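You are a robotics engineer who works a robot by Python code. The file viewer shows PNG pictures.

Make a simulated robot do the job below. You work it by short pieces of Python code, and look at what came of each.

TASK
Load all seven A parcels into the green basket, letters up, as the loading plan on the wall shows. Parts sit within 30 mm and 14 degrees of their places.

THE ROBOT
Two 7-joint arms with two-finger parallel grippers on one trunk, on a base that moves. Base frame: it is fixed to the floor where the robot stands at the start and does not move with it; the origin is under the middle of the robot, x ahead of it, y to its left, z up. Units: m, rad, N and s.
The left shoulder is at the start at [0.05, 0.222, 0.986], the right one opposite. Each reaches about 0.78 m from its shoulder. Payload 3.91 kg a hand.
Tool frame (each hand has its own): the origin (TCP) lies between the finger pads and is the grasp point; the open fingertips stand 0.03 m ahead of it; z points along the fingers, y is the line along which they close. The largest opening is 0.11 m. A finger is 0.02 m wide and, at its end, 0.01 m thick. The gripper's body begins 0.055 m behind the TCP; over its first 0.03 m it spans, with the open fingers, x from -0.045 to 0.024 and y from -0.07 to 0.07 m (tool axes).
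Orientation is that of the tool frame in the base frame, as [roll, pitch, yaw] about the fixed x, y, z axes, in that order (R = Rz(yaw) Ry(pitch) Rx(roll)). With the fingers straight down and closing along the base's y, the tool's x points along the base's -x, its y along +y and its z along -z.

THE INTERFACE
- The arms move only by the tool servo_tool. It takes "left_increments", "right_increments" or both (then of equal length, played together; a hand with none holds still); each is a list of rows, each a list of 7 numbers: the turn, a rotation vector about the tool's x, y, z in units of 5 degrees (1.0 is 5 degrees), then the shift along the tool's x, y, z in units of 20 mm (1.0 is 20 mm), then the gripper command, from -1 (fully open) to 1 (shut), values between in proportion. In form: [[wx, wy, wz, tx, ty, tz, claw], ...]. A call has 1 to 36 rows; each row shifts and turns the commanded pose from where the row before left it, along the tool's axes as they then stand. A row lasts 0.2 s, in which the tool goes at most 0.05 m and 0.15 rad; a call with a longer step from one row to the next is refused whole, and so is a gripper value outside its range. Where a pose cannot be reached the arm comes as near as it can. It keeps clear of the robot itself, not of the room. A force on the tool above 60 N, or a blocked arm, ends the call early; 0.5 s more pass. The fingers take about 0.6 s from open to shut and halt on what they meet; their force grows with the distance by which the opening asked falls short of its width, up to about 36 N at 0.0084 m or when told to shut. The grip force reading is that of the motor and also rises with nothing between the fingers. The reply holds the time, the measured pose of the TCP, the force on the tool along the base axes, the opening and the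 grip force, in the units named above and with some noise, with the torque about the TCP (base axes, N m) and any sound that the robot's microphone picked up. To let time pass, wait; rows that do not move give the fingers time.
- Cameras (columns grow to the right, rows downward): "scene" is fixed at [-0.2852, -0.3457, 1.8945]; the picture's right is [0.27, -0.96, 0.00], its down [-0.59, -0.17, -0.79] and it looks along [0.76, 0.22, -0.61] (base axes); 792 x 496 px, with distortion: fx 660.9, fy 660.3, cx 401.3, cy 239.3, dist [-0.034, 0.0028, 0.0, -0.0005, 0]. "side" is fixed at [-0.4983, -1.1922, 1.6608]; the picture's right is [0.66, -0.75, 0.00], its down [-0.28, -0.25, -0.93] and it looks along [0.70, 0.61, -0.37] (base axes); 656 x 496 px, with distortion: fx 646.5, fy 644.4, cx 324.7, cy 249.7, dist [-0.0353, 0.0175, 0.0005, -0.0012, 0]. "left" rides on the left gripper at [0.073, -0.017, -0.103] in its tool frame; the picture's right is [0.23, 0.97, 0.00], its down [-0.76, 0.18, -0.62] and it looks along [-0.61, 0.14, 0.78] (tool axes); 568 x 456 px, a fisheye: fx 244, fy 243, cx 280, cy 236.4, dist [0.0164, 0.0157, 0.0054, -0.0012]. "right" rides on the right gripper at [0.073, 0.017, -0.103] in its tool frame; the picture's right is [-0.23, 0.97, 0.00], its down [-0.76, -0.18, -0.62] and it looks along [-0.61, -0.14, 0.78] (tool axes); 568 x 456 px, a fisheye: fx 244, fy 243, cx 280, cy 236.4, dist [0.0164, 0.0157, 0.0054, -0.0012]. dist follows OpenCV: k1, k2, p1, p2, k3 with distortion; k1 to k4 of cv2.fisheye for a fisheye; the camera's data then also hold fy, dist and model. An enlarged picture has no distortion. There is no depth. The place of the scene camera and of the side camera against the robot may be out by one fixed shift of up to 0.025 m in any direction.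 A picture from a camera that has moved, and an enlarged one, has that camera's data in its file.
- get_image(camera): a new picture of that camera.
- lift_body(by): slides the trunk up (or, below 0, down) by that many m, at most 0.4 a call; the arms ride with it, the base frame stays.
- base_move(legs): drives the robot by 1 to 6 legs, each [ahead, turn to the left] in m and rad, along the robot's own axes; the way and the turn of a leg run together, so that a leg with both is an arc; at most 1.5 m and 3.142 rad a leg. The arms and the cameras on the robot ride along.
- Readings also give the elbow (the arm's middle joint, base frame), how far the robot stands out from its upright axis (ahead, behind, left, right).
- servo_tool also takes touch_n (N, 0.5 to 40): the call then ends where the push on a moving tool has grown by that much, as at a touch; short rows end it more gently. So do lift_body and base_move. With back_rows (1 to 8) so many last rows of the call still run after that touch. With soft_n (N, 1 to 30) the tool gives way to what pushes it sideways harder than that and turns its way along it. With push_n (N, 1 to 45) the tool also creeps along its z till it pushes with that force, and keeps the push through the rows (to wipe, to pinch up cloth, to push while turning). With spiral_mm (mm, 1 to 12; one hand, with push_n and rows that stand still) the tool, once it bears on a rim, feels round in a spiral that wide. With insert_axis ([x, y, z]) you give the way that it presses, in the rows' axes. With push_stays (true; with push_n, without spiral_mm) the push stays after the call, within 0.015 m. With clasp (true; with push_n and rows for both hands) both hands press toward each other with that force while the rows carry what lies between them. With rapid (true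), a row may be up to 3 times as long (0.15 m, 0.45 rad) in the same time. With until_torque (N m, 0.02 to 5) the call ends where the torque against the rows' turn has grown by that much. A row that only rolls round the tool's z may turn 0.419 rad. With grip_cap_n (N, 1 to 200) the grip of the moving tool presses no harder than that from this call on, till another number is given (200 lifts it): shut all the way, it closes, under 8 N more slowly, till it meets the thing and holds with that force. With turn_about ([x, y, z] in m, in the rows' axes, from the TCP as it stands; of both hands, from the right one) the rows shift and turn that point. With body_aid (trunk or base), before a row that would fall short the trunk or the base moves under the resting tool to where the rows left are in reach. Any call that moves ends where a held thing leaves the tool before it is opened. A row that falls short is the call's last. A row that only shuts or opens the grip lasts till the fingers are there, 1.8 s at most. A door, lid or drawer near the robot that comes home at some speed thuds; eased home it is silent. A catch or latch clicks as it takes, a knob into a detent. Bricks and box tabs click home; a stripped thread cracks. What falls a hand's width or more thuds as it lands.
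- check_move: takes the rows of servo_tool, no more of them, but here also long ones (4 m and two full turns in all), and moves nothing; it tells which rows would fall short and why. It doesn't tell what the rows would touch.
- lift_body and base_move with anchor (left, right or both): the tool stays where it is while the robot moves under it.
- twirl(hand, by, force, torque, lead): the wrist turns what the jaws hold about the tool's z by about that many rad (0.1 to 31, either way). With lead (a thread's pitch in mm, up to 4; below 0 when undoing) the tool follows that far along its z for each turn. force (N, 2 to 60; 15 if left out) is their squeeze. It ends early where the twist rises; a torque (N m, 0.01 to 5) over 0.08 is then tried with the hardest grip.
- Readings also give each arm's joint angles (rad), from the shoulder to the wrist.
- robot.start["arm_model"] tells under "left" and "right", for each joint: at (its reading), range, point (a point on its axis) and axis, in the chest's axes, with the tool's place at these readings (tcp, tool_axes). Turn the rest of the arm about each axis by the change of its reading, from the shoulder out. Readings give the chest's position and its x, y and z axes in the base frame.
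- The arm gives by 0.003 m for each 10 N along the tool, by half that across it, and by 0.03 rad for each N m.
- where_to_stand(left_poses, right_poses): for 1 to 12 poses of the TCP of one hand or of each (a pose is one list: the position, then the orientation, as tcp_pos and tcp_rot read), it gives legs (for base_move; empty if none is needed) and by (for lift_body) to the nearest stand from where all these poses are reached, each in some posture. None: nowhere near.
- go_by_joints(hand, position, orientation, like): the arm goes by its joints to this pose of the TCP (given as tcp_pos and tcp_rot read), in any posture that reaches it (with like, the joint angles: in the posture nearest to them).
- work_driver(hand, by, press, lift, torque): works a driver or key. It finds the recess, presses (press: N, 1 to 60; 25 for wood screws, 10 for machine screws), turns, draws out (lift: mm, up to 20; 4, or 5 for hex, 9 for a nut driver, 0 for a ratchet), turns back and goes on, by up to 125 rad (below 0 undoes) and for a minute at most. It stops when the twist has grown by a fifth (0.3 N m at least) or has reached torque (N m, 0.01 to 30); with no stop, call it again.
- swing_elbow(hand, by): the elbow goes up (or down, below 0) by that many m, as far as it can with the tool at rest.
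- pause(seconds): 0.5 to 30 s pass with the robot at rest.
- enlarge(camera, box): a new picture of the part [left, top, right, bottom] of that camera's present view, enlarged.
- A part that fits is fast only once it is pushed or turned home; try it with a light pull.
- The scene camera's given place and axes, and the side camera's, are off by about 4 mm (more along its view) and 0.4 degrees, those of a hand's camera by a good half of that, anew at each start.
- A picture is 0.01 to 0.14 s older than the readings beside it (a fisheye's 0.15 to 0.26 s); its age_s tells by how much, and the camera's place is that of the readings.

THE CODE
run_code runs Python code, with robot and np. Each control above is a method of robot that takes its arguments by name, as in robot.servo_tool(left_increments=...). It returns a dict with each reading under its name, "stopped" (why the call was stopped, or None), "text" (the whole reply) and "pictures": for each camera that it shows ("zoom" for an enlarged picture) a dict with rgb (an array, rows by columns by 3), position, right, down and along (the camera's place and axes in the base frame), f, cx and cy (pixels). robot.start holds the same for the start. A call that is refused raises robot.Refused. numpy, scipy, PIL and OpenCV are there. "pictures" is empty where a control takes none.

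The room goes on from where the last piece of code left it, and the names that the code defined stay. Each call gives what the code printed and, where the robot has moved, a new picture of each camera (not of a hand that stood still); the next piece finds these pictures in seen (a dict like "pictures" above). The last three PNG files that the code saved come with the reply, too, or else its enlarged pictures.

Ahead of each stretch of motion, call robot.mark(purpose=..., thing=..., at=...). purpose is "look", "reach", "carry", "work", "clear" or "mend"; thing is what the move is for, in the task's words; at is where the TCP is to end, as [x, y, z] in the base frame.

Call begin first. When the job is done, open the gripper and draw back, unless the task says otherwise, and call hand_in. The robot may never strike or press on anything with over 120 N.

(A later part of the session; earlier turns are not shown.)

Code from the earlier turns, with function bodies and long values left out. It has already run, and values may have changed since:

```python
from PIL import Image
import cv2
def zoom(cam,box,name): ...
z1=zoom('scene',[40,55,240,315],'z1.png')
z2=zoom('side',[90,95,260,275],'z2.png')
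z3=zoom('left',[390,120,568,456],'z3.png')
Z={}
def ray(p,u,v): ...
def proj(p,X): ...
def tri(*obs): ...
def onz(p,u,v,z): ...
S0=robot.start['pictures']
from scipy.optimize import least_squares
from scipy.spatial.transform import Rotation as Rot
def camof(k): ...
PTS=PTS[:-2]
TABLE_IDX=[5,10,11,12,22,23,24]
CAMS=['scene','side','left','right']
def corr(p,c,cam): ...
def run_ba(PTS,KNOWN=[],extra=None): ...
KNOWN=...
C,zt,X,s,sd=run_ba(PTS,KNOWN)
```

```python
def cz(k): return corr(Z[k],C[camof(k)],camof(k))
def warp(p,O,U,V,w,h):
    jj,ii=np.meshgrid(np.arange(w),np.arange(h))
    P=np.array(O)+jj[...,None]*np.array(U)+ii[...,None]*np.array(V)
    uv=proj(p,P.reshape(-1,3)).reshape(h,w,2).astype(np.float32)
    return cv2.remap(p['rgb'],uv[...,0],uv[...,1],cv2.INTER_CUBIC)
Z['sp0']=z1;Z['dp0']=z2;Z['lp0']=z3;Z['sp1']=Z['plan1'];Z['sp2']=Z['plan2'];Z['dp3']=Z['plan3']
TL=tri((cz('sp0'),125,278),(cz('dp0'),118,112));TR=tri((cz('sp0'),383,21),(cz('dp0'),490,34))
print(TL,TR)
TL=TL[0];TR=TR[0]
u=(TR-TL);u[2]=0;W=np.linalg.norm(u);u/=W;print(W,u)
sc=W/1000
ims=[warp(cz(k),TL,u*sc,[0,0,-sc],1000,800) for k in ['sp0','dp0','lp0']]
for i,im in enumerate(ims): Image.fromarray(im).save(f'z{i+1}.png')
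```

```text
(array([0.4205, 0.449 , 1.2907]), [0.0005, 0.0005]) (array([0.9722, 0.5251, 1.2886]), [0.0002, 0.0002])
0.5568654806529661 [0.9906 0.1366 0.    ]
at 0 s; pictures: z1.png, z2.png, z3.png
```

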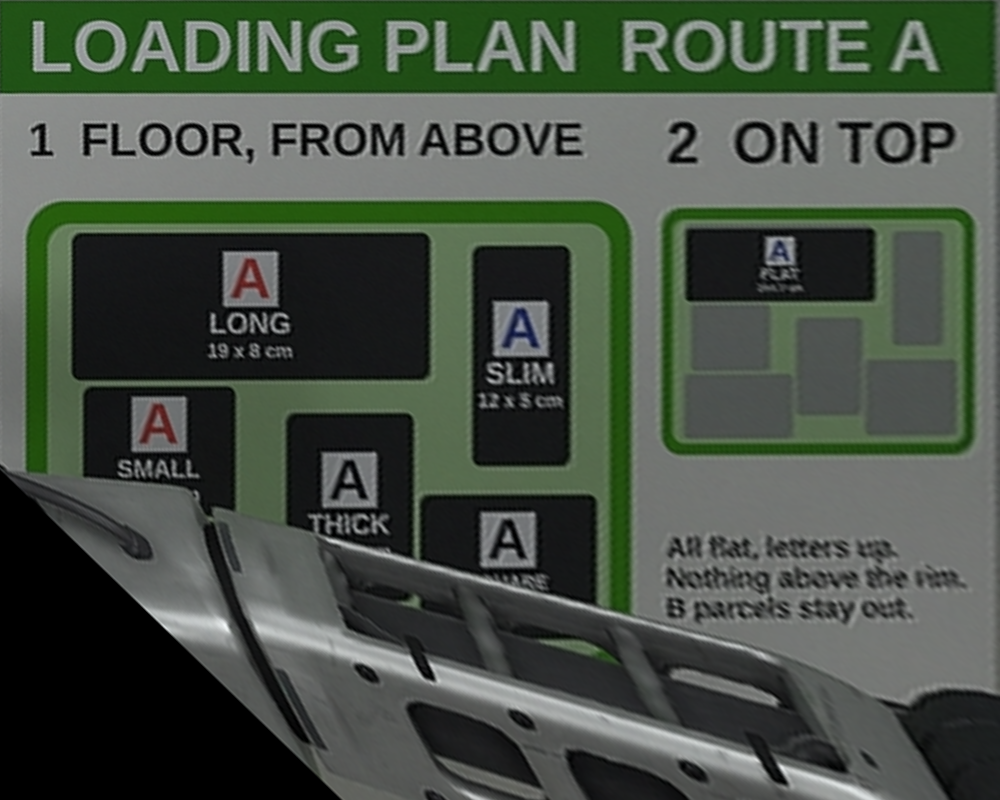

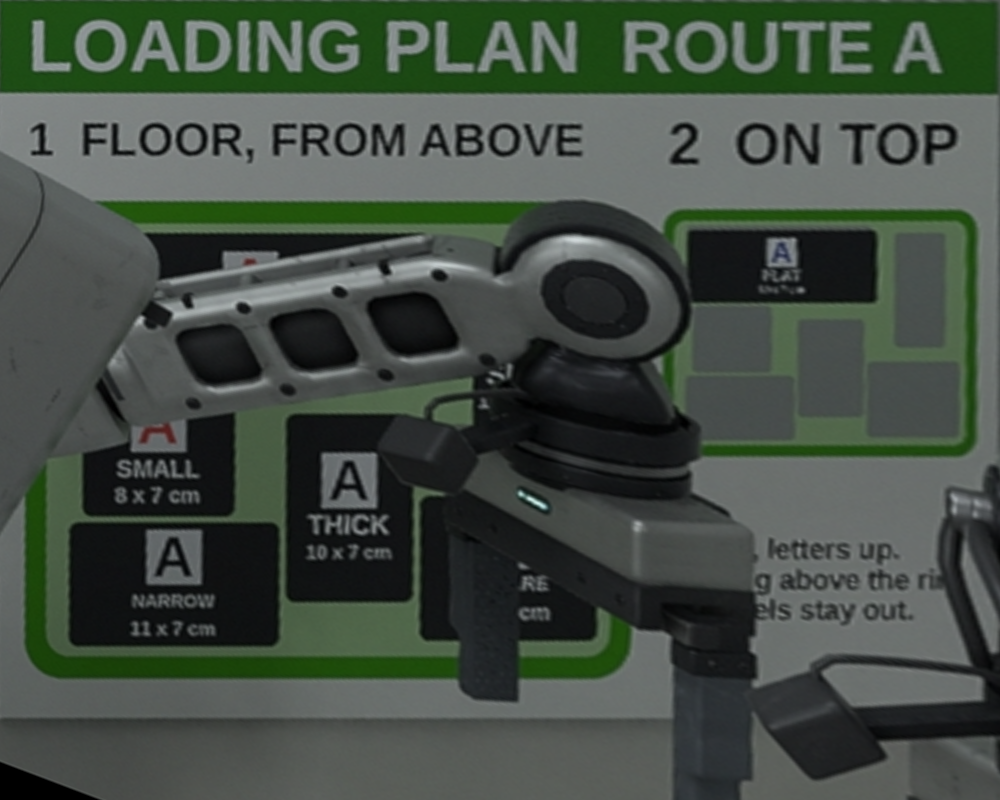

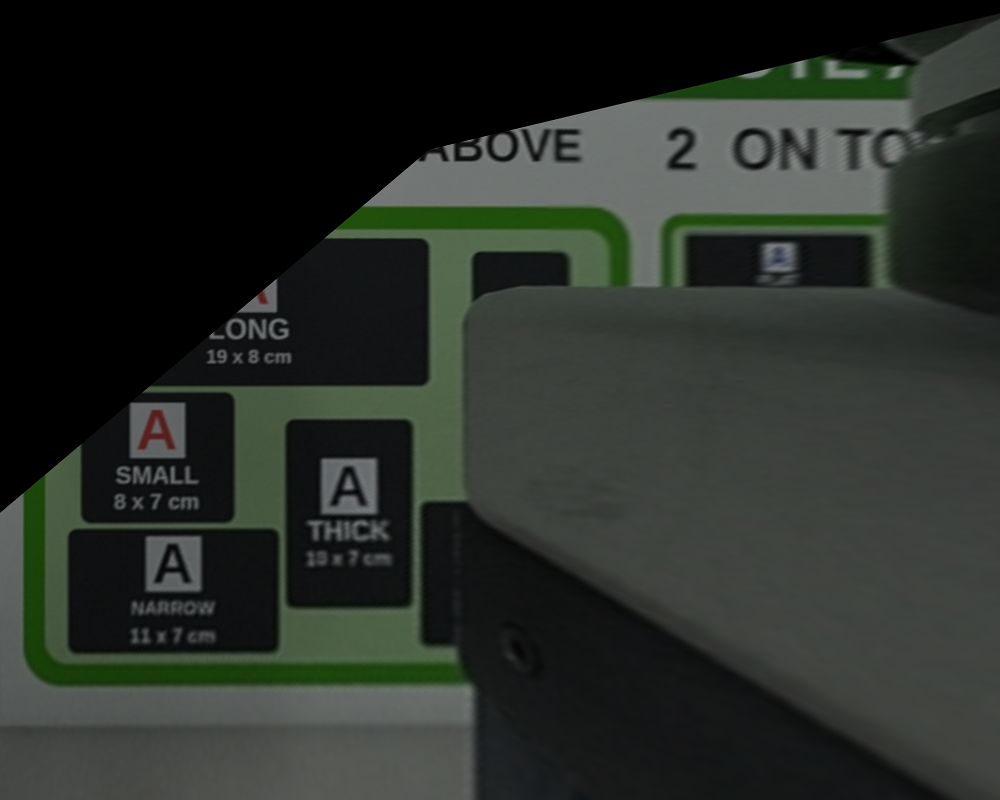

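```python
Z['sb']=zoom('scene',[265,230,430,340],'z1.png')
def ortho(p,z,x0,x1,y0,y1,res=0.0005,gain=1.6,grid=0.05):
    w=int((y1-y0)/res);h=int((x1-x0)/res)
    im=warp(p,[x1,y1,z],[0,-res,0],[-res,0,0],w,h)
    im=np.clip(255*(im/255.)**(1/gain),0,255).astype(np.uint8).copy()
    if grid:
        for x in np.arange(np.ceil(x0/grid)*grid,x1,grid):
            for y in np.arange(np.ceil(y0/grid)*grid,y1,grid):
                cv2.drawMarker(im,(int(round((y1-y)/res)),int(round((x1-x)/res))),(255,255,0),cv2.MARKER_CROSS,6,1)
            cv2.putText(im,f'{x:.2f}',(2,int((x1-x)/res)),0,0.4,(255,255,0),1)
        for y in np.arange(np.ceil(y0/grid)*grid,y1,grid):
            cv2.putText(im,f'{y:.2f}',(int((y1-y)/res),12),0,0.4,(255,255,0),1)
    return im
print(tri((cz('s1'),349,80),(cz('d1'),131,86)))
print(tri((cz('s1'),356,138),(cz('d1'),128,193)))
Image.fromarray(ortho(cz('s1'),0.752,0.55,1.25,-0.15,0.4,res=0.0007)).save('z2.png')
Image.fromarray(ortho(cz('d1'),0.752,0.55,1.25,-0.15,0.4,res=0.0007)).save('z3.png')
```

```text
(array([0.9701, 0.2689, 0.826 ]), [0.0001, 0.0001])
(array([0.9662, 0.2676, 0.7571]), [0.0022, 0.0022])
at 0 s; pictures: z1.png, z2.png, z3.png
```

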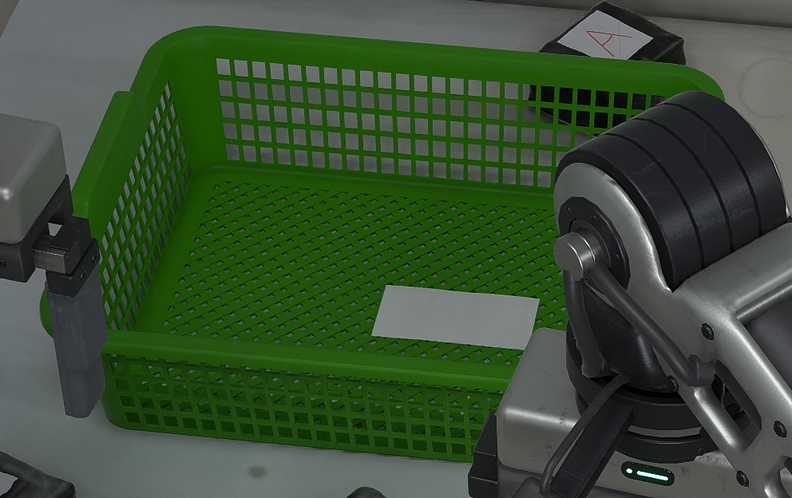

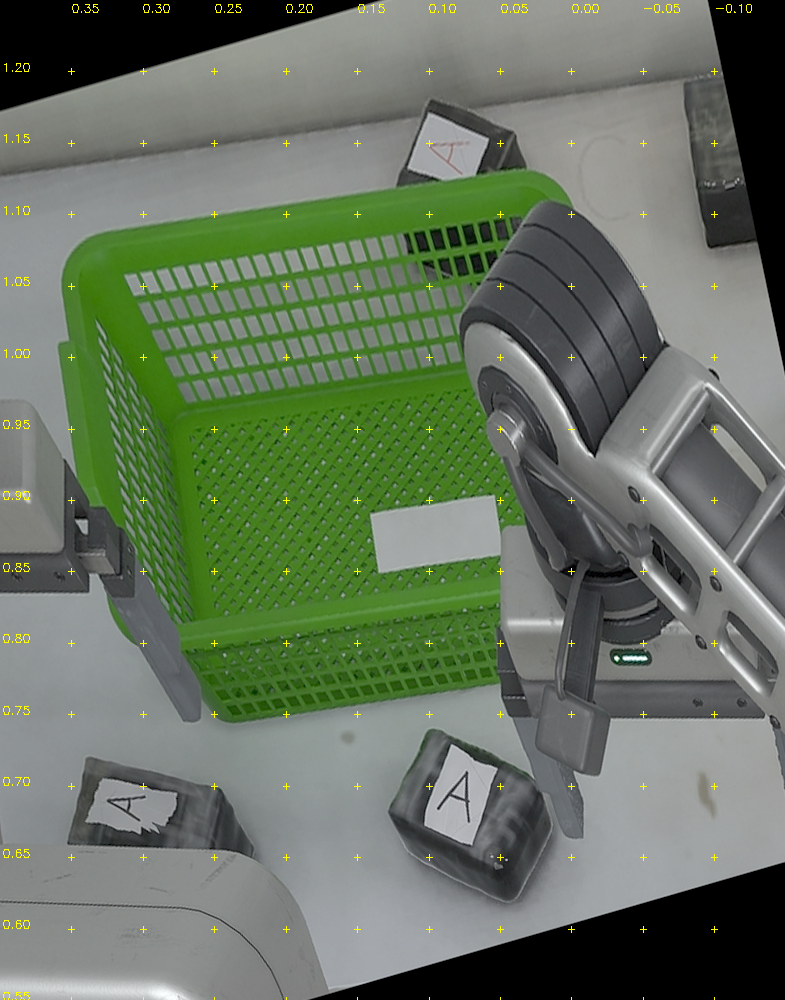

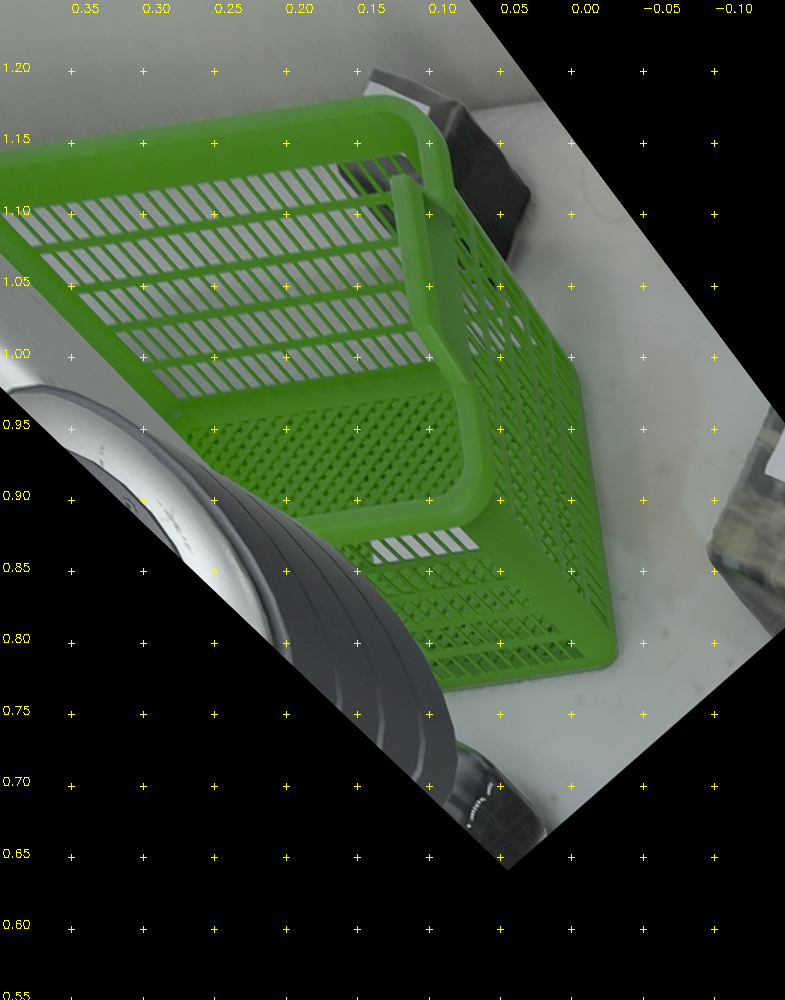

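```python
yawB=0.137
def orthoB(p,z,cen,yaw,hu=0.2,hv=0.16,res=0.0005,gain=1.6,grid=0.02):
    a=np.array([np.cos(yaw),np.sin(yaw),0]);b=np.array([np.sin(yaw),-np.cos(yaw),0])
    O=np.array([cen[0],cen[1],z])+a*hv-b*hu
    w=int(round(2*hu/res));h=int(round(2*hv/res))
    im=warp(p,O,b*res,-a*res,w,h)
    im=np.clip(255*(im/255.)**(1/gain),0,255).astype(np.uint8).copy()
    if grid:
        for u in np.arange(-int(hu/grid),int(hu/grid)+1)*grid:
            for v in np.arange(-int(hv/grid),int(hv/grid)+1)*grid:
                cv2.drawMarker(im,(int(round((u+hu)/res)),int(round((hv-v)/res))),(255,255,0) if abs(u)>1e-6 and abs(v)>1e-6 else (255,0,0),cv2.MARKER_CROSS,4,1)
    return im
cB=np.array([0.875,0.13])
for i,zz in enumerate([0.752,0.845]):
    ims=[orthoB(cz(k),zz,cB,yawB) for k in ['sb','d1','l3']]
    ims.append(orthoB(corr(S0['right'],C['right'],'right'),zz,cB,yawB))
    Image.fromarray(np.vstack([np.hstack(ims[:2]),np.hstack(ims[2:])])).save(f'z{i+1}.png')
```

```text
at 0 s; pictures: z1.png, z2.png
```

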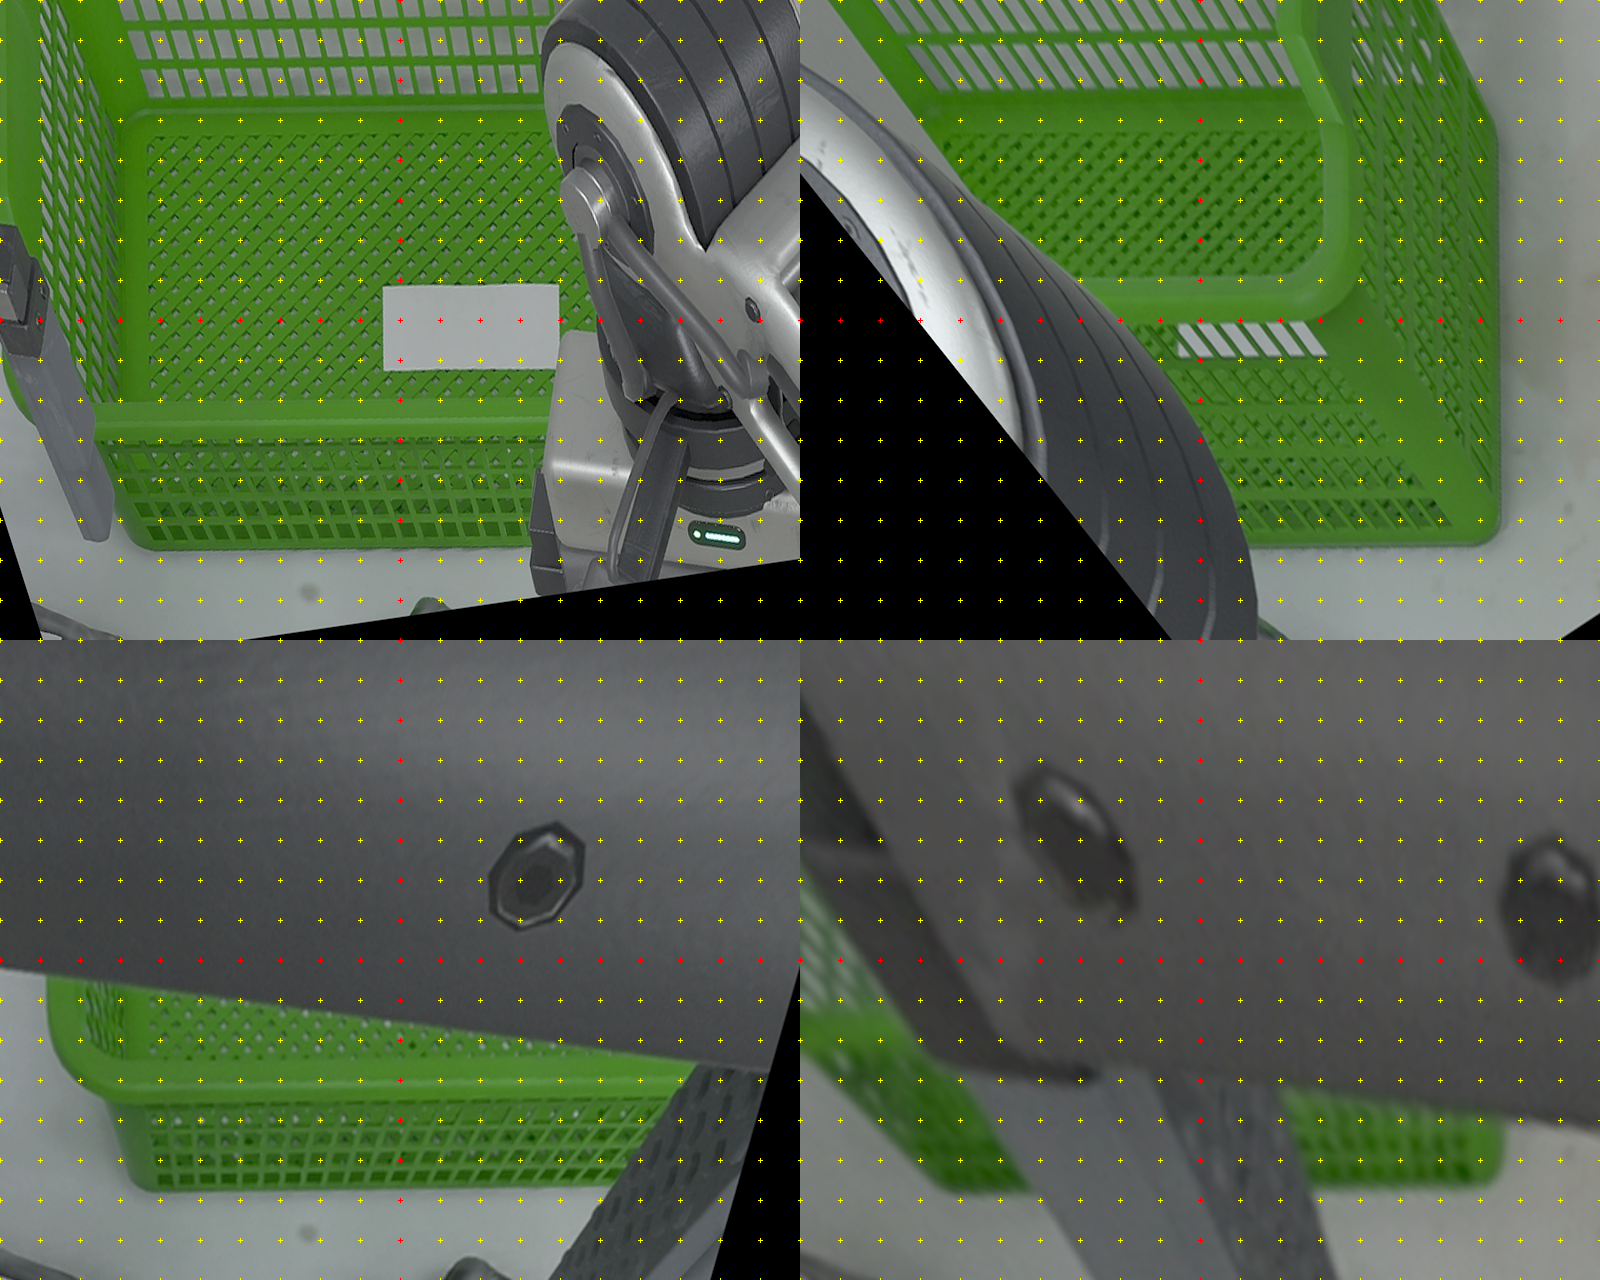

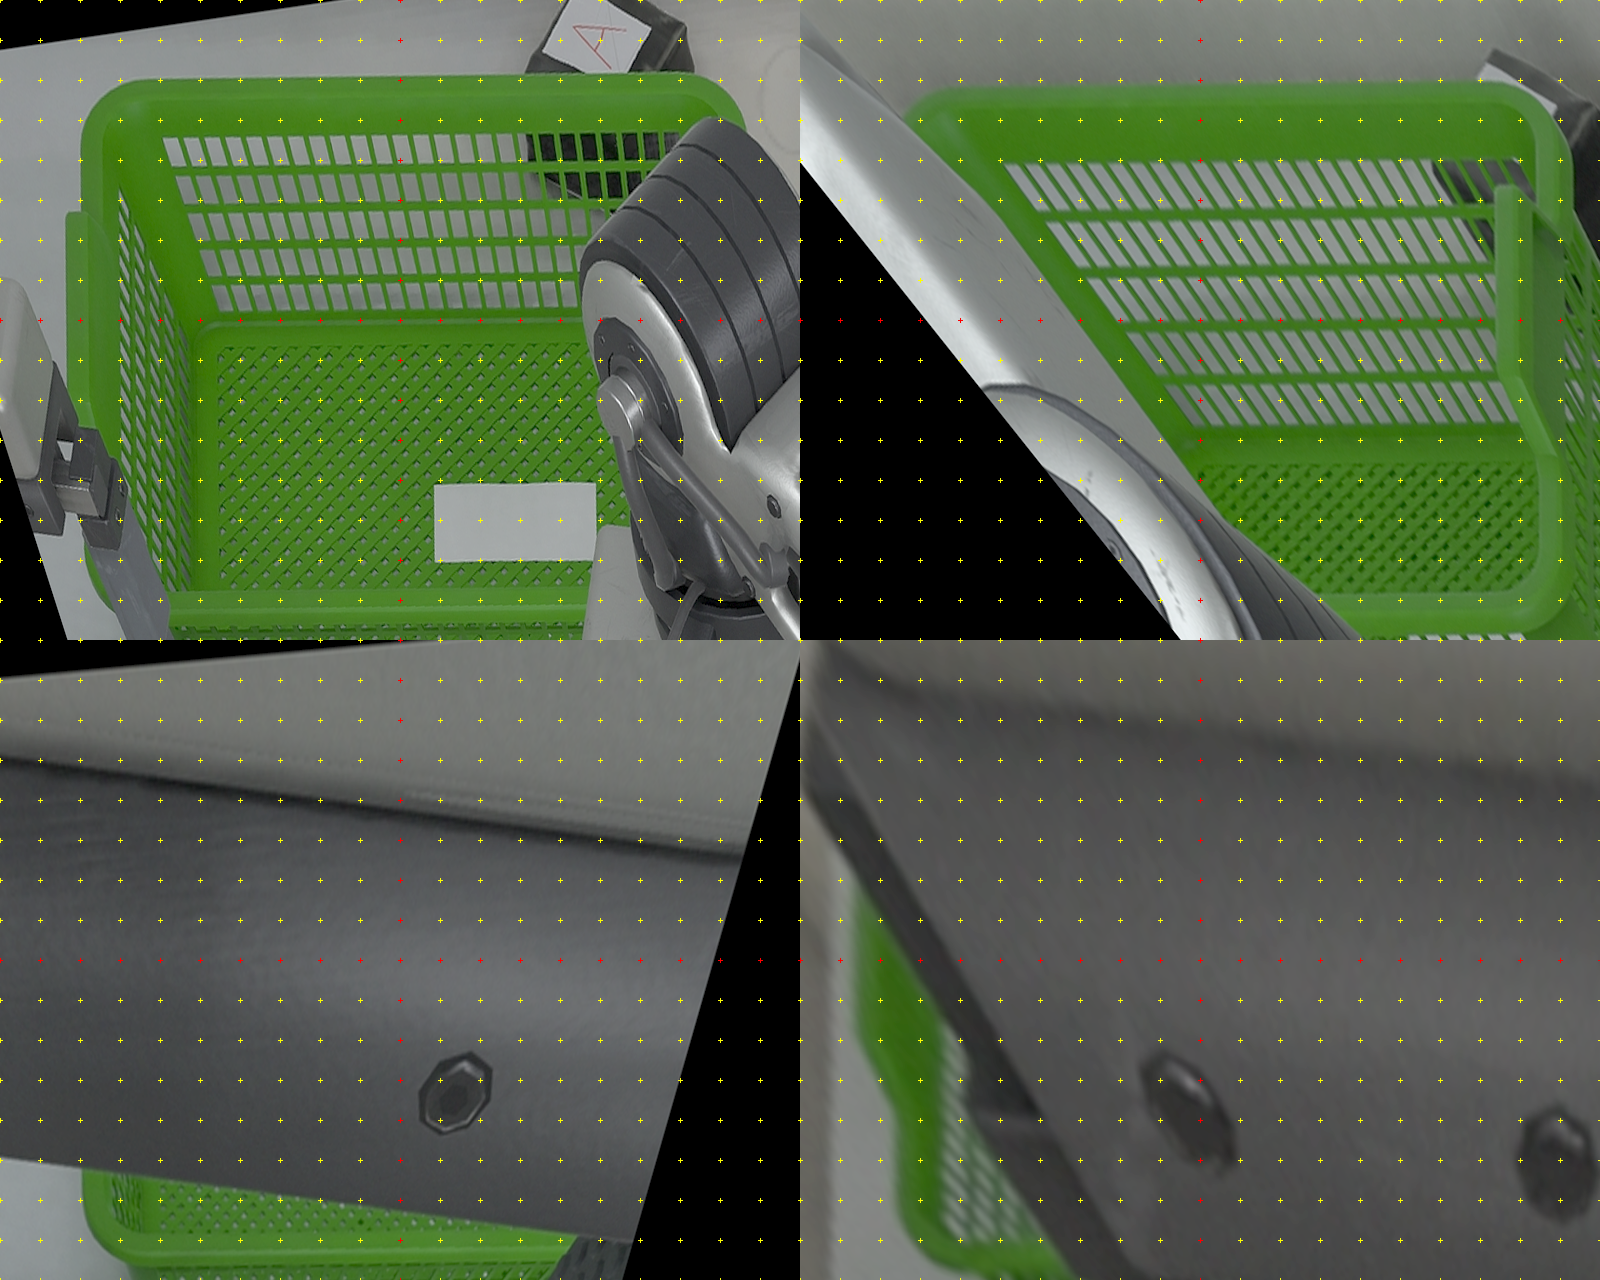

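```python
Z['d6']=zoom('side',[0,250,330,496],'z1.png')
Z['r4']=zoom('right',[160,0,460,220],'z2.png')
Z['s8']=zoom('scene',[440,330,792,496],'z3.png')
for uv in [(205,53),(285,84),(312,52)]:
    print([onz(cz('lp0'),*uv,z) for z in (0.0,0.08,0.15)])
print('leg',onz(cz('l3'),378,52,0.0))
```

```text
[array([ 0.0929, -0.2801,  0.    ]), array([ 0.1181, -0.2482,  0.08  ]), array([ 0.14  , -0.2203,  0.15  ])]
[array([0.089 , 0.0988, 0.    ]), array([0.1144, 0.1041, 0.08  ]), array([0.1366, 0.1088, 0.15  ])]
[array([-0.0228,  0.1999,  0.    ]), array([0.0104, 0.1981, 0.08  ]), array([0.0395, 0.1966, 0.15  ])]
leg [0.5673 0.3405 0.    ]
at 0 s; pictures: z1.png, z2.png, z3.png
```

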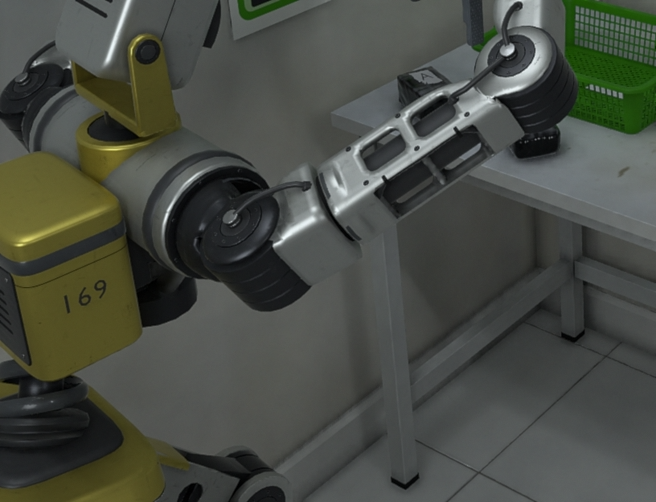

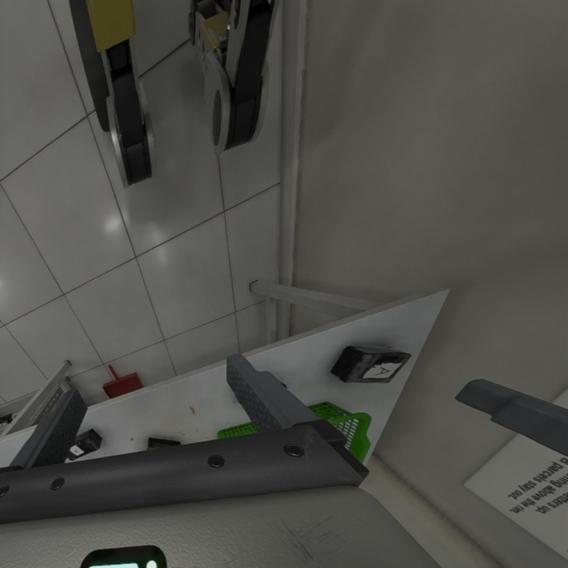

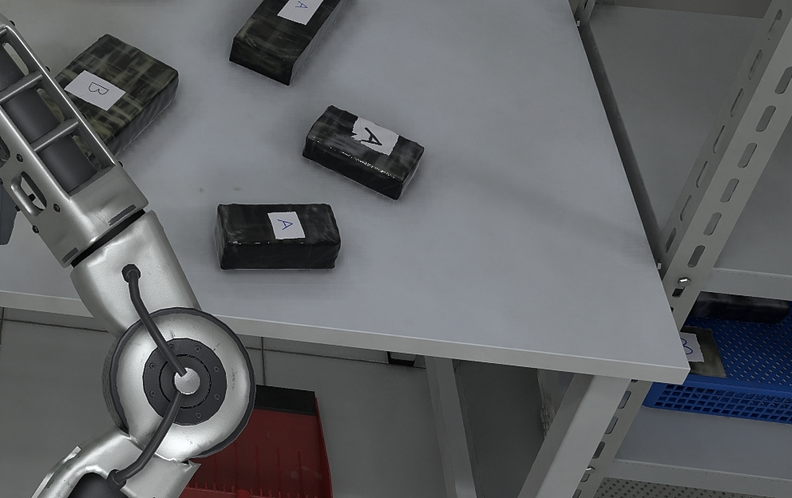

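```python
aT=np.array([np.cos(0.139),np.sin(0.139),0]);bT=np.array([np.sin(0.139),-np.cos(0.139),0])
def ab(p): return np.array([p[0]*aT[0]+p[1]*aT[1],p[0]*bT[0]+p[1]*bT[1]])
for uv in [(111,365),(103,386),(136,372)]:
    P=onz(cz('r4'),*uv,0.02);print('dustpan',P,ab(P))
print('R leg front',tri((cz('lp0'),205,53),(cz('r4'),140,182)))
print('L leg front',tri((cz('lp0'),285,84),(cz('r4'),240,147)))
for z in (0.3,0.4,0.5,0.6): print(onz(cz('d6'),289,490,z))
Z['r5']=zoom('right',[200,0,400,50],'z1.png')
Z['l5']=zoom('left',[0,0,568,200],'z2.png')
Z['d7']=zoom('side',[0,400,180,496],'z3.png')
def rpy_down(yaw): return [np.pi,0,np.pi+yaw]
print(robot.where_to_stand(right_poses=[[1.125,-0.182,0.80]+rpy_down(0.15)])['text'])
print(robot.where_to_stand(right_poses=[[1.125,-0.182,0.80]+rpy_down(0.15),[0.93,0.17,0.80]+rpy_down(0.15)])['text'])
print(robot.where_to_stand(right_poses=[[1.125,-0.182,0.80]+rpy_down(0.15+1.57),[0.93,0.17,0.80]+rpy_down(0.15+1.57)])['text'])
```

```text
dustpan [ 0.8021 -0.49    0.02  ] [0.7264 0.5964]
dustpan [ 0.93   -0.5951  0.02  ] [0.8386 0.7182]
dustpan [ 0.8831 -0.3516  0.02  ] [0.8259 0.4706]
R leg front (array([ 0.2115, -0.1225,  0.3935]), [0.0049, 0.0049])
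L leg front (array([0.2121, 0.1258, 0.3958]), [0.0025, 0.0025])
[0.2608 0.18   0.3   ]
[0.206  0.0797 0.4   ]
[ 0.1513 -0.0205  0.5   ]
[ 0.0965 -0.1208  0.6   ]
legs: [[0.0, -0.695], [0.5858, 0.0], [0.0, 2.265]]
by: 0.0
legs: [[0.0, -0.197], [0.3824, 0.0], [0.0, 1.244]]
by: 0.0
legs: [[0.0, -0.197], [0.3824, 0.0], [0.0, 1.244]]
by: 0.0
at 0 s; pictures: scene, side, z1.png, z2.png, z3.png
```

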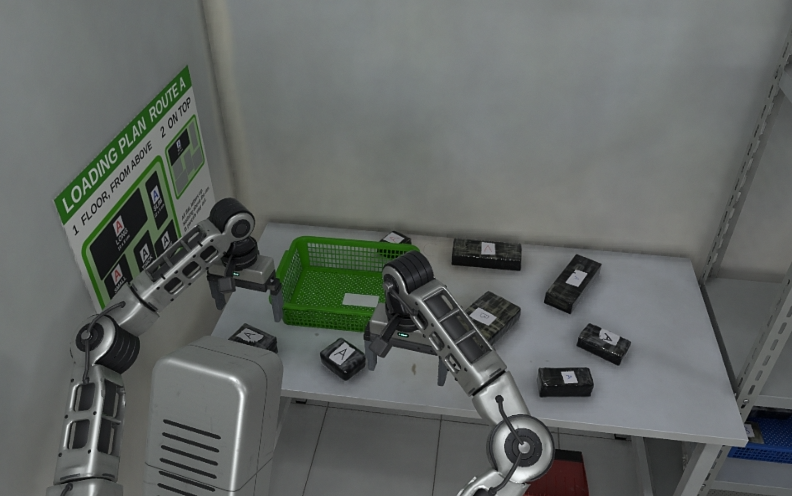

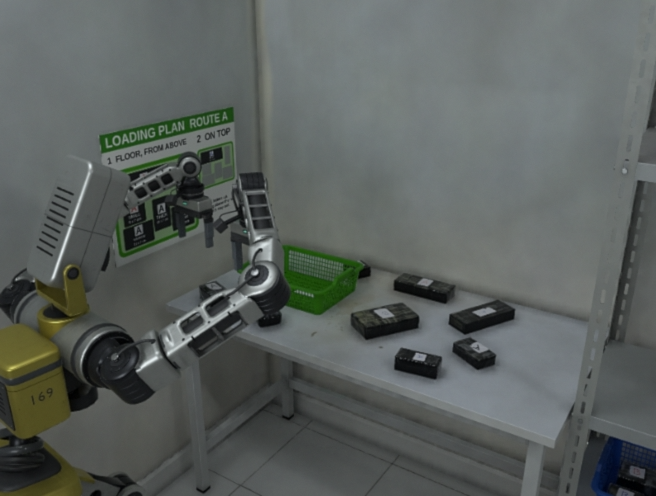

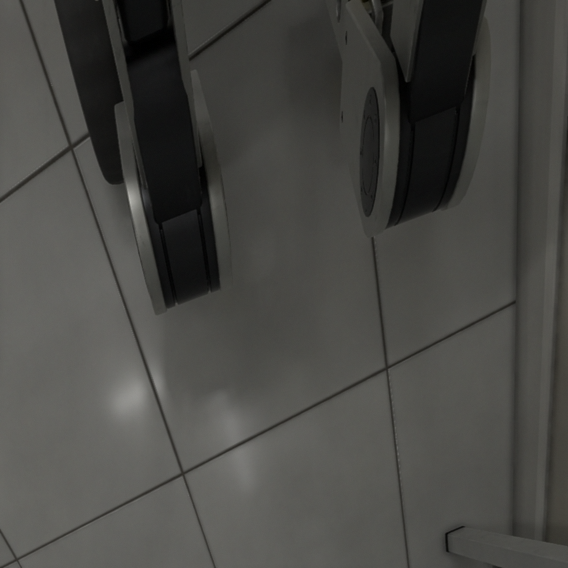

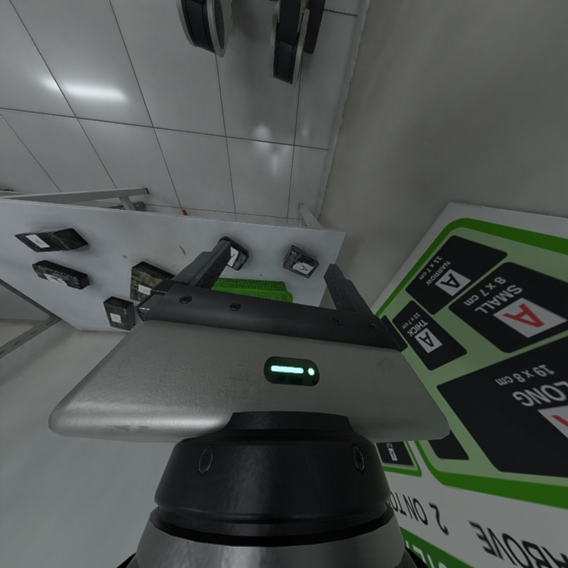

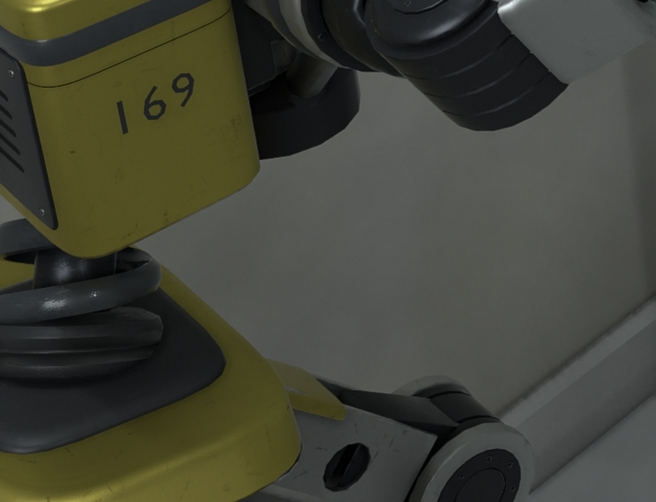

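```python
def ony(p,u,v,y):
    o,d=ray(p,u,v);return o+d*(y-o[1])/d[1]
for nm,uv in [('puck right',(359,108)),('puck bottom',(275,157)),('box front bottom',(258,172)),('box rear bottom',(100,256)),('waist',(75,275)),('pelvis front',(299,440)),('pelvis far',(190,290)),('pelvis plate front',(226,365)),('knee',(535,470))]:
    print(nm,[ony(cz('d7'),*uv,y) for y in (-0.12,-0.06,0,0.06)])
AM=robot.start['arm_model']
def fk_chest(hand,q,allpts=False):
    m=AM[hand];R=np.eye(3);t=np.zeros(3);pts=[];axs=[]
    for i in range(7):
        p=np.array(m['point'][i]);ax=np.array(m['axis'][i]);ax=ax/np.linalg.norm(ax)
        pts.append(R@p+t);axs.append(R@ax)
        th=q[i]-m['at'][i]
        K=np.array([[0,-ax[2],ax[1]],[ax[2],0,-ax[0]],[-ax[1],ax[0],0]])
        Ri=np.eye(3)+np.sin(th)*K+(1-np.cos(th))*K@K
        t=R@(p-Ri@p)+t;R=R@Ri
    P=R@np.array(m['tcp'])+t;RR=R@np.array(m['tool_axes']).T
    return (P,RR,np.array(pts),np.array(axs)) if allpts else (P,RR)
for h in('left','right'):
    print(h,fk_chest(h,[0,0,0,0.035,0,0,0],True))
    best=max((np.linalg.norm(fk_chest(h,[0,0,0,e,0,0,0],True)[2][5]-np.array(AM[h]['point'][1])),e) for e in np.linspace(0.035,1,50));print(best)
```

```text
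puck right [array([ 0.025 , -0.12  ,  0.8983]), array([ 0.0537, -0.06  ,  0.8553]), array([0.0824, 0.    , 0.8123]), array([0.1111, 0.06  , 0.7693])]
puck bottom [array([-0.0261, -0.12  ,  0.8935]), array([-0.0003, -0.06  ,  0.8502]), array([0.0255, 0.    , 0.807 ]), array([0.0514, 0.06  , 0.7637])]
box front bottom [array([-0.0367, -0.12  ,  0.8895]), array([-0.0114, -0.06  ,  0.846 ]), array([0.0139, 0.    , 0.8025]), array([0.0391, 0.06  , 0.759 ])]
box rear bottom [array([-0.1242, -0.12  ,  0.8861]), array([-0.1039, -0.06  ,  0.8424]), array([-0.0836,  0.    ,  0.7987]), array([-0.0632,  0.06  ,  0.755 ])]
waist [array([-0.1379, -0.12  ,  0.8823]), array([-0.1184, -0.06  ,  0.8384]), array([-0.0988,  0.    ,  0.7945]), array([-0.0793,  0.06  ,  0.7506])]
pelvis front [array([-0.0412, -0.12  ,  0.7079]), array([-0.0161, -0.06  ,  0.6542]), array([0.0089, 0.    , 0.6004]), array([0.0339, 0.06  , 0.5467])]
pelvis far [array([-0.0836, -0.12  ,  0.8395]), array([-0.061 , -0.06  ,  0.7932]), array([-0.0384,  0.    ,  0.7468]), array([-0.0158,  0.06  ,  0.7005])]
pelvis plate front [array([-0.0728, -0.12  ,  0.782 ]), array([-0.0496, -0.06  ,  0.7325]), array([-0.0263,  0.    ,  0.6829]), array([-0.0031,  0.06  ,  0.6334])]
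knee [array([ 0.1009, -0.12  ,  0.5857]), array([ 0.1339, -0.06  ,  0.5251]), array([0.1669, 0.    , 0.4645]), array([0.1999, 0.06  , 0.404 ])]
left (array([ 0.0668,  0.2222, -0.776 ]), array([[-0.9994, -0.0002,  0.0349],
       [-0.0002,  1.    , -0.0001],
       [-0.0349, -0.0001, -0.9994]]), array([[ 0.05  ,  0.1578,  0.    ],
       [ 0.05  ,  0.2222,  0.    ],
       [ 0.05  ,  0.2223, -0.0893],
       [ 0.07  ,  0.2222, -0.2977],
       [ 0.0533,  0.2223, -0.3905],
       [ 0.0601,  0.2223, -0.5861],
       [ 0.0621,  0.2223, -0.6411]]), array([[ 0.    , -1.    ,  0.    ],
       [ 1.    ,  0.    ,  0.0001],
       [-0.    ,  0.0001,  1.    ],
       [ 0.    , -1.    ,  0.0001],
       [-0.0349,  0.0001,  0.9994],
       [ 0.    , -1.    ,  0.0001],
       [-0.0349,  0.0001,  0.9994]]))
(np.float64(0.5869732314157932), np.float64(0.13346938775510203))
right (array([ 0.0666, -0.2222, -0.7761]), array([[-0.9994,  0.    ,  0.0349],
       [ 0.    ,  1.    ,  0.0001],
       [-0.0349,  0.0001, -0.9994]]), array([[ 0.05  , -0.1578,  0.    ],
       [ 0.05  , -0.2222,  0.    ],
       [ 0.05  , -0.2222, -0.0893],
       [ 0.0699, -0.2223, -0.2976],
       [ 0.0532, -0.2222, -0.3905],
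       [ 0.06  , -0.2222, -0.5862],
       [ 0.0619, -0.2222, -0.6412]]), array([[ 0.    , -1.    ,  0.    ],
       [-1.    ,  0.    ,  0.    ],
       [-0.    ,  0.    , -1.    ],
       [ 0.0001, -1.    ,  0.    ],
       [ 0.0349,  0.    , -0.9994],
       [-0.    , -1.    , -0.    ],
       [ 0.0349,  0.0001, -0.9994]]))
(np.float64(0.5870306704711242), np.float64(0.13346938775510203))
at 0 s; pictures: none, as the robot has not moved
```

```python
def corners(b):
    x,y,yaw,L,W,H=b[:6];z0=b[6] if len(b)>6 else 0.752
    e1=np.array([np.cos(yaw),np.sin(yaw),0]);e2=np.array([-np.sin(yaw),np.cos(yaw),0])
    return np.array([[x,y,z0+h]+e1*sx*L/2+e2*sy*W/2 for h in(0,H) for sx,sy in[(1,1),(-1,1),(-1,-1),(1,-1)]])
def bright(im,g=1.7): return np.clip(255*(im/255.)**(1/g),0,255).astype(np.uint8).copy()
def drawpoly(im,p,P,col,closed=True,n=8):
    P=np.array(P);Q=[]
    for i in range(len(P)-(0 if closed else 1)):
        for t in np.linspace(0,1,n): Q.append(P[i]*(1-t)+P[(i+1)%len(P)]*t)
    uv=np.clip(proj(p,np.array(Q)),-5000,5000)
    cv2.polylines(im,[np.round(uv*16).astype(np.int32)],False,col,1,cv2.LINE_AA,4)
def drawbox(im,p,b,col=(255,255,0)):
    c=corners(b);drawpoly(im,p,c[:4],col);drawpoly(im,p,c[4:],col)
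    for i in range(4): drawpoly(im,p,[c[i],c[i+4]],col,False)
def fitrect(P):
    P=np.array(P);c=P.mean(0)
    e=(P[1]-P[0]+P[2]-P[3])[:2]/2;f=(P[3]-P[0]+P[2]-P[1])[:2]/2
    if np.linalg.norm(e)<np.linalg.norm(f): e,f=f,e
    return np.array([c[0],c[1],np.arctan2(e[1],e[0]),np.linalg.norm(e),np.linalg.norm(f),c[2]-0.752])
def T2(k1,k2,prs): return [tri((cz(k1),*a),(cz(k2),*b))[0] for a,b in prs]
B={}
B['FLAT']=fitrect(T2('s2','d3',[((588,141),(547,60)),((693,181),(631,107)),((572,349),(381,182)),((460,303),(299,131))]))
B['LONG']=fitrect(T2('s2','d2',[((80,76),(351,60)),((357,98),(629,128)),((359,168),(585,175)),((71,143),(294,101))]))
B['SLIM']=fitrect(T2('s3','d3',[((181,301),(57,300)),((440,302),(261,347)),((465,388),(236,393)),((200,392),(25,343))]))
B['NARROW']=fitrect(T2('s3','d3',[((443,69),(404,248)),((662,167),(535,338)),((611,247),(447,366)),((388,141),(319,277))]))
B['THICK']=fitrect([onz(cz('l1'),*uv,0.801) for uv in[(155,203),(446,347),(330,505),(49,386)]])
B['SQUARE']=fitrect([onz(cz('s7'),*uv,0.787) for uv in[(25,222),(148,132),(291,238),(170,345)]])
print('small label',tri((cz('s4'),499,204),(cz('d1'),550,168)),tri((cz('s4'),574,205),(cz('d1'),581,179)),tri((cz('s4'),378,113),(cz('d1'),528,140)))
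p1,p2,p3=[onz(cz('s4'),*uv,0.783) for uv in[(378,113),(576,206),(200,255)]]
B['SMALL']=fitrect([p1,p2,p2+p3-p1,p3])
B['B']=fitrect([onz(cz('d2'),*uv,0.788) for uv in[(59,283),(340,222),(433,297),(143,362)]])
for k,v in B.items(): print(k,v,np.degrees(v[2]))
ims=[]
for k in ['s2','s3','s4','s7']:
    im=bright(Z[k]['rgb'])
    for b in B.values(): drawbox(im,cz(k),b)
    ims.append(im)
Image.fromarray(np.vstack([np.hstack(ims[:2]),np.hstack(ims[2:])])).save('z1.png')
```

```text
small label (array([1.1034, 0.0439, 0.7915]), [0.0001, 0.0001]) (array([1.1146, 0.028 , 0.7856]), [0.0005, 0.0005]) (array([1.1326, 0.084 , 0.7897]), [0.0002, 0.0002])
FLAT [ 1.0733 -0.4178  2.8094  0.1908  0.0712  0.0334] 160.96537183769263
LONG [ 1.1251 -0.1815 -1.4296  0.1825  0.0701  0.0352] -81.90968205535636
SLIM [ 0.7293 -0.424  -1.2816  0.109   0.0469  0.0421] -73.42811189912624
NARROW [ 0.8757 -0.5024 -1.937   0.1038  0.0567  0.0303] -110.98152395598599
THICK [0.637  0.272  1.333  0.0917 0.0597 0.049 ] 76.37252672027203
SQUARE [ 0.6604  0.0617 -2.068   0.0858  0.0686  0.035 ] -118.48938381828127
SMALL [1.0959 0.0702 2.7818 0.0728 0.0627 0.031 ] 159.38798413643758
B [ 0.8652 -0.2173 -0.426   0.1717  0.0953  0.036 ] -24.405398069815735
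at 0 s; pictures: z1.png
```

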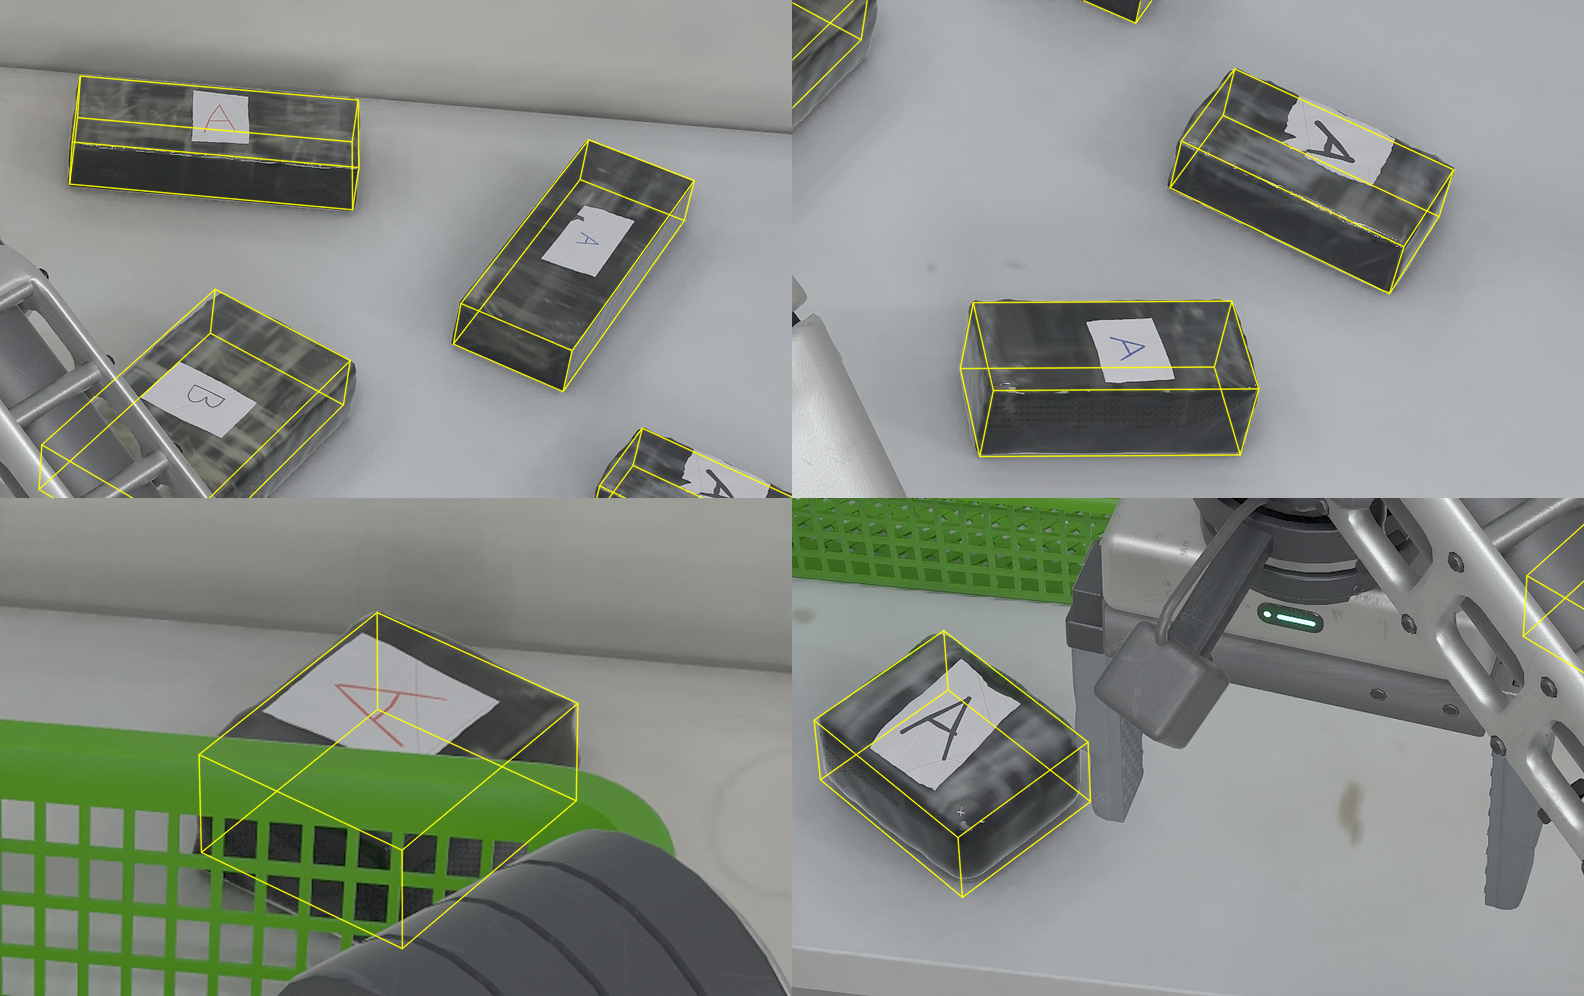

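```python
print('head',tri((cz('s0'),282,354),(cz('d0'),131,177)),tri((cz('s0'),152,364),(cz('d0'),62,156)))
def Rz(t): return Rot.from_euler('z',t).as_matrix()
def Rdown(psi): return Rot.from_euler('xyz',[np.pi,0,np.pi+psi]).as_matrix()
def stand(a,b,th): 
    p=a*aT+b*bT;return np.array([p[0],p[1],0.9855]),Rz(0.139+np.radians(th))
ST1=stand(0.28,0.10,20);ST2=stand(0.425,0.047,20)
print(ST1[0],ST2[0])
print('wall b',ab(TL),ab(TR))
phi=0.147
aB=np.array([np.cos(phi),np.sin(phi),0]);bB=np.array([np.sin(phi),-np.cos(phi),0])
cB3=np.array([0.875,0.13,0])+0.006*bB-0.003*aB
def BW(u,v,z): return cB3+u*bB+v*aB+np.array([0,0,z])
from scipy.optimize import minimize
qL0=np.array(robot.start['left_joint angles']);lo,hi=np.array(AM['left']['range']).T
handpts=np.array([[0,0.07,0.03],[0,-0.07,0.03],[-0.045,0.08,-0.07],[-0.045,-0.08,-0.07],[0.024,0.08,-0.07],[0.024,-0.08,-0.07],[0.1,-0.017,-0.1]])
def parkinfo(q):
    P,R,pts,_=fk_chest('left',q,True)
    H=P+handpts@R.T
    c,Rb=ST2
    wall=min(min(ab(c+Rb@p)[1]-0.065 for p in pts[[3,4,5]]),min(ab(c+Rb@h)[1] for h in H))+0.386
    zmin=H[:,2].min()+0.9855
    cam=P+R@np.array([0.073,-0.017,-0.103])
    ang=[]
    for c,Rb in(ST1,ST2):
        for u,v in[(-.15,-.115),(.15,-.115),(.15,.115),(-.15,.115)]:
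            d=R.T@(Rb.T@(BW(u,v,0.79)-c)-cam);ang.append([np.degrees(np.arctan2(-d[0],d[2])),np.degrees(np.arctan2(d[1],np.hypot(d[0],d[2])))])
    return wall,zmin,np.array(ang),P,R,pts,H
def cost(q):
    wall,zmin,ang,P,R,pts,H=parkinfo(q)
    c=np.sum(((q-qL0)*[2,2,1,1,.5,.5,.3])**2)
    c+=1e4*max(0,0.05-wall)**2+1e4*max(0,1.22-zmin)**2
    c+=0.05*np.sum(np.maximum(0,ang[:,0]-27)**2)+0.05*np.sum(np.maximum(0,-14-ang[:,0])**2)
    c+=1e4*np.sum(np.maximum(0,0.24-H[:,0])**2)
    return c
r=minimize(cost,np.clip(qL0,lo+0.1,hi-0.1),bounds=list(zip(lo+0.05,hi-0.05)))
print(r.x,r.fun);print(*parkinfo(r.x),sep='\n')
print(robot.check_move(right_increments=[[0,0,0,-3,0,5,-1]])['text'])
```

```text
head (array([ 0.1981, -0.0577,  1.3115]), [0.0008, 0.0008]) (array([0.1129, 0.0517, 1.3528]), [0.0005, 0.0005])
[ 0.2912 -0.0602  0.9855] [0.4274 0.0123 0.9855]
wall b [ 0.4787 -0.3864] [ 1.0356 -0.3854]
[ 2.3339  0.1359 -1.1087  0.914   1.3618 -1.7874 -0.5798] 1.1045546062609517
0.04945360544891875
1.219763892133791
[[ -9.9178 -29.6886]
 [ 21.951  -40.4766]
 [ 23.3902 -22.7659]
 [  0.2068 -12.6481]
 [-14.0822 -45.3968]
 [ 27.0055 -53.8449]
 [ 27.0362 -34.3827]
 [ -0.6613 -25.2235]]
[0.4848 0.0494 0.3021]
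[[-0.0564  0.6932  0.7186]
 [ 0.9576  0.2412 -0.1575]
 [-0.2825  0.6792 -0.6774]]
[[0.05   0.1578 0.    ]
 [0.05   0.2222 0.    ]
 [0.1139 0.2344 0.0611]
 [0.2587 0.2448 0.212 ]
 [0.2969 0.2007 0.286 ]
 [0.3483 0.0794 0.4309]
 [0.3878 0.0707 0.3936]]
[[ 0.5549  0.0615  0.3294]
 [ 0.4578  0.0278  0.2343]
 [ 0.4925  0.0366  0.4166]
 [ 0.3816 -0.002   0.3079]
 [ 0.4886  0.1027  0.3971]
 [ 0.3777  0.0641  0.2884]
 [ 0.3955  0.1568  0.3301]]
every row is in reach
at 0 s; pictures: scene, side
```

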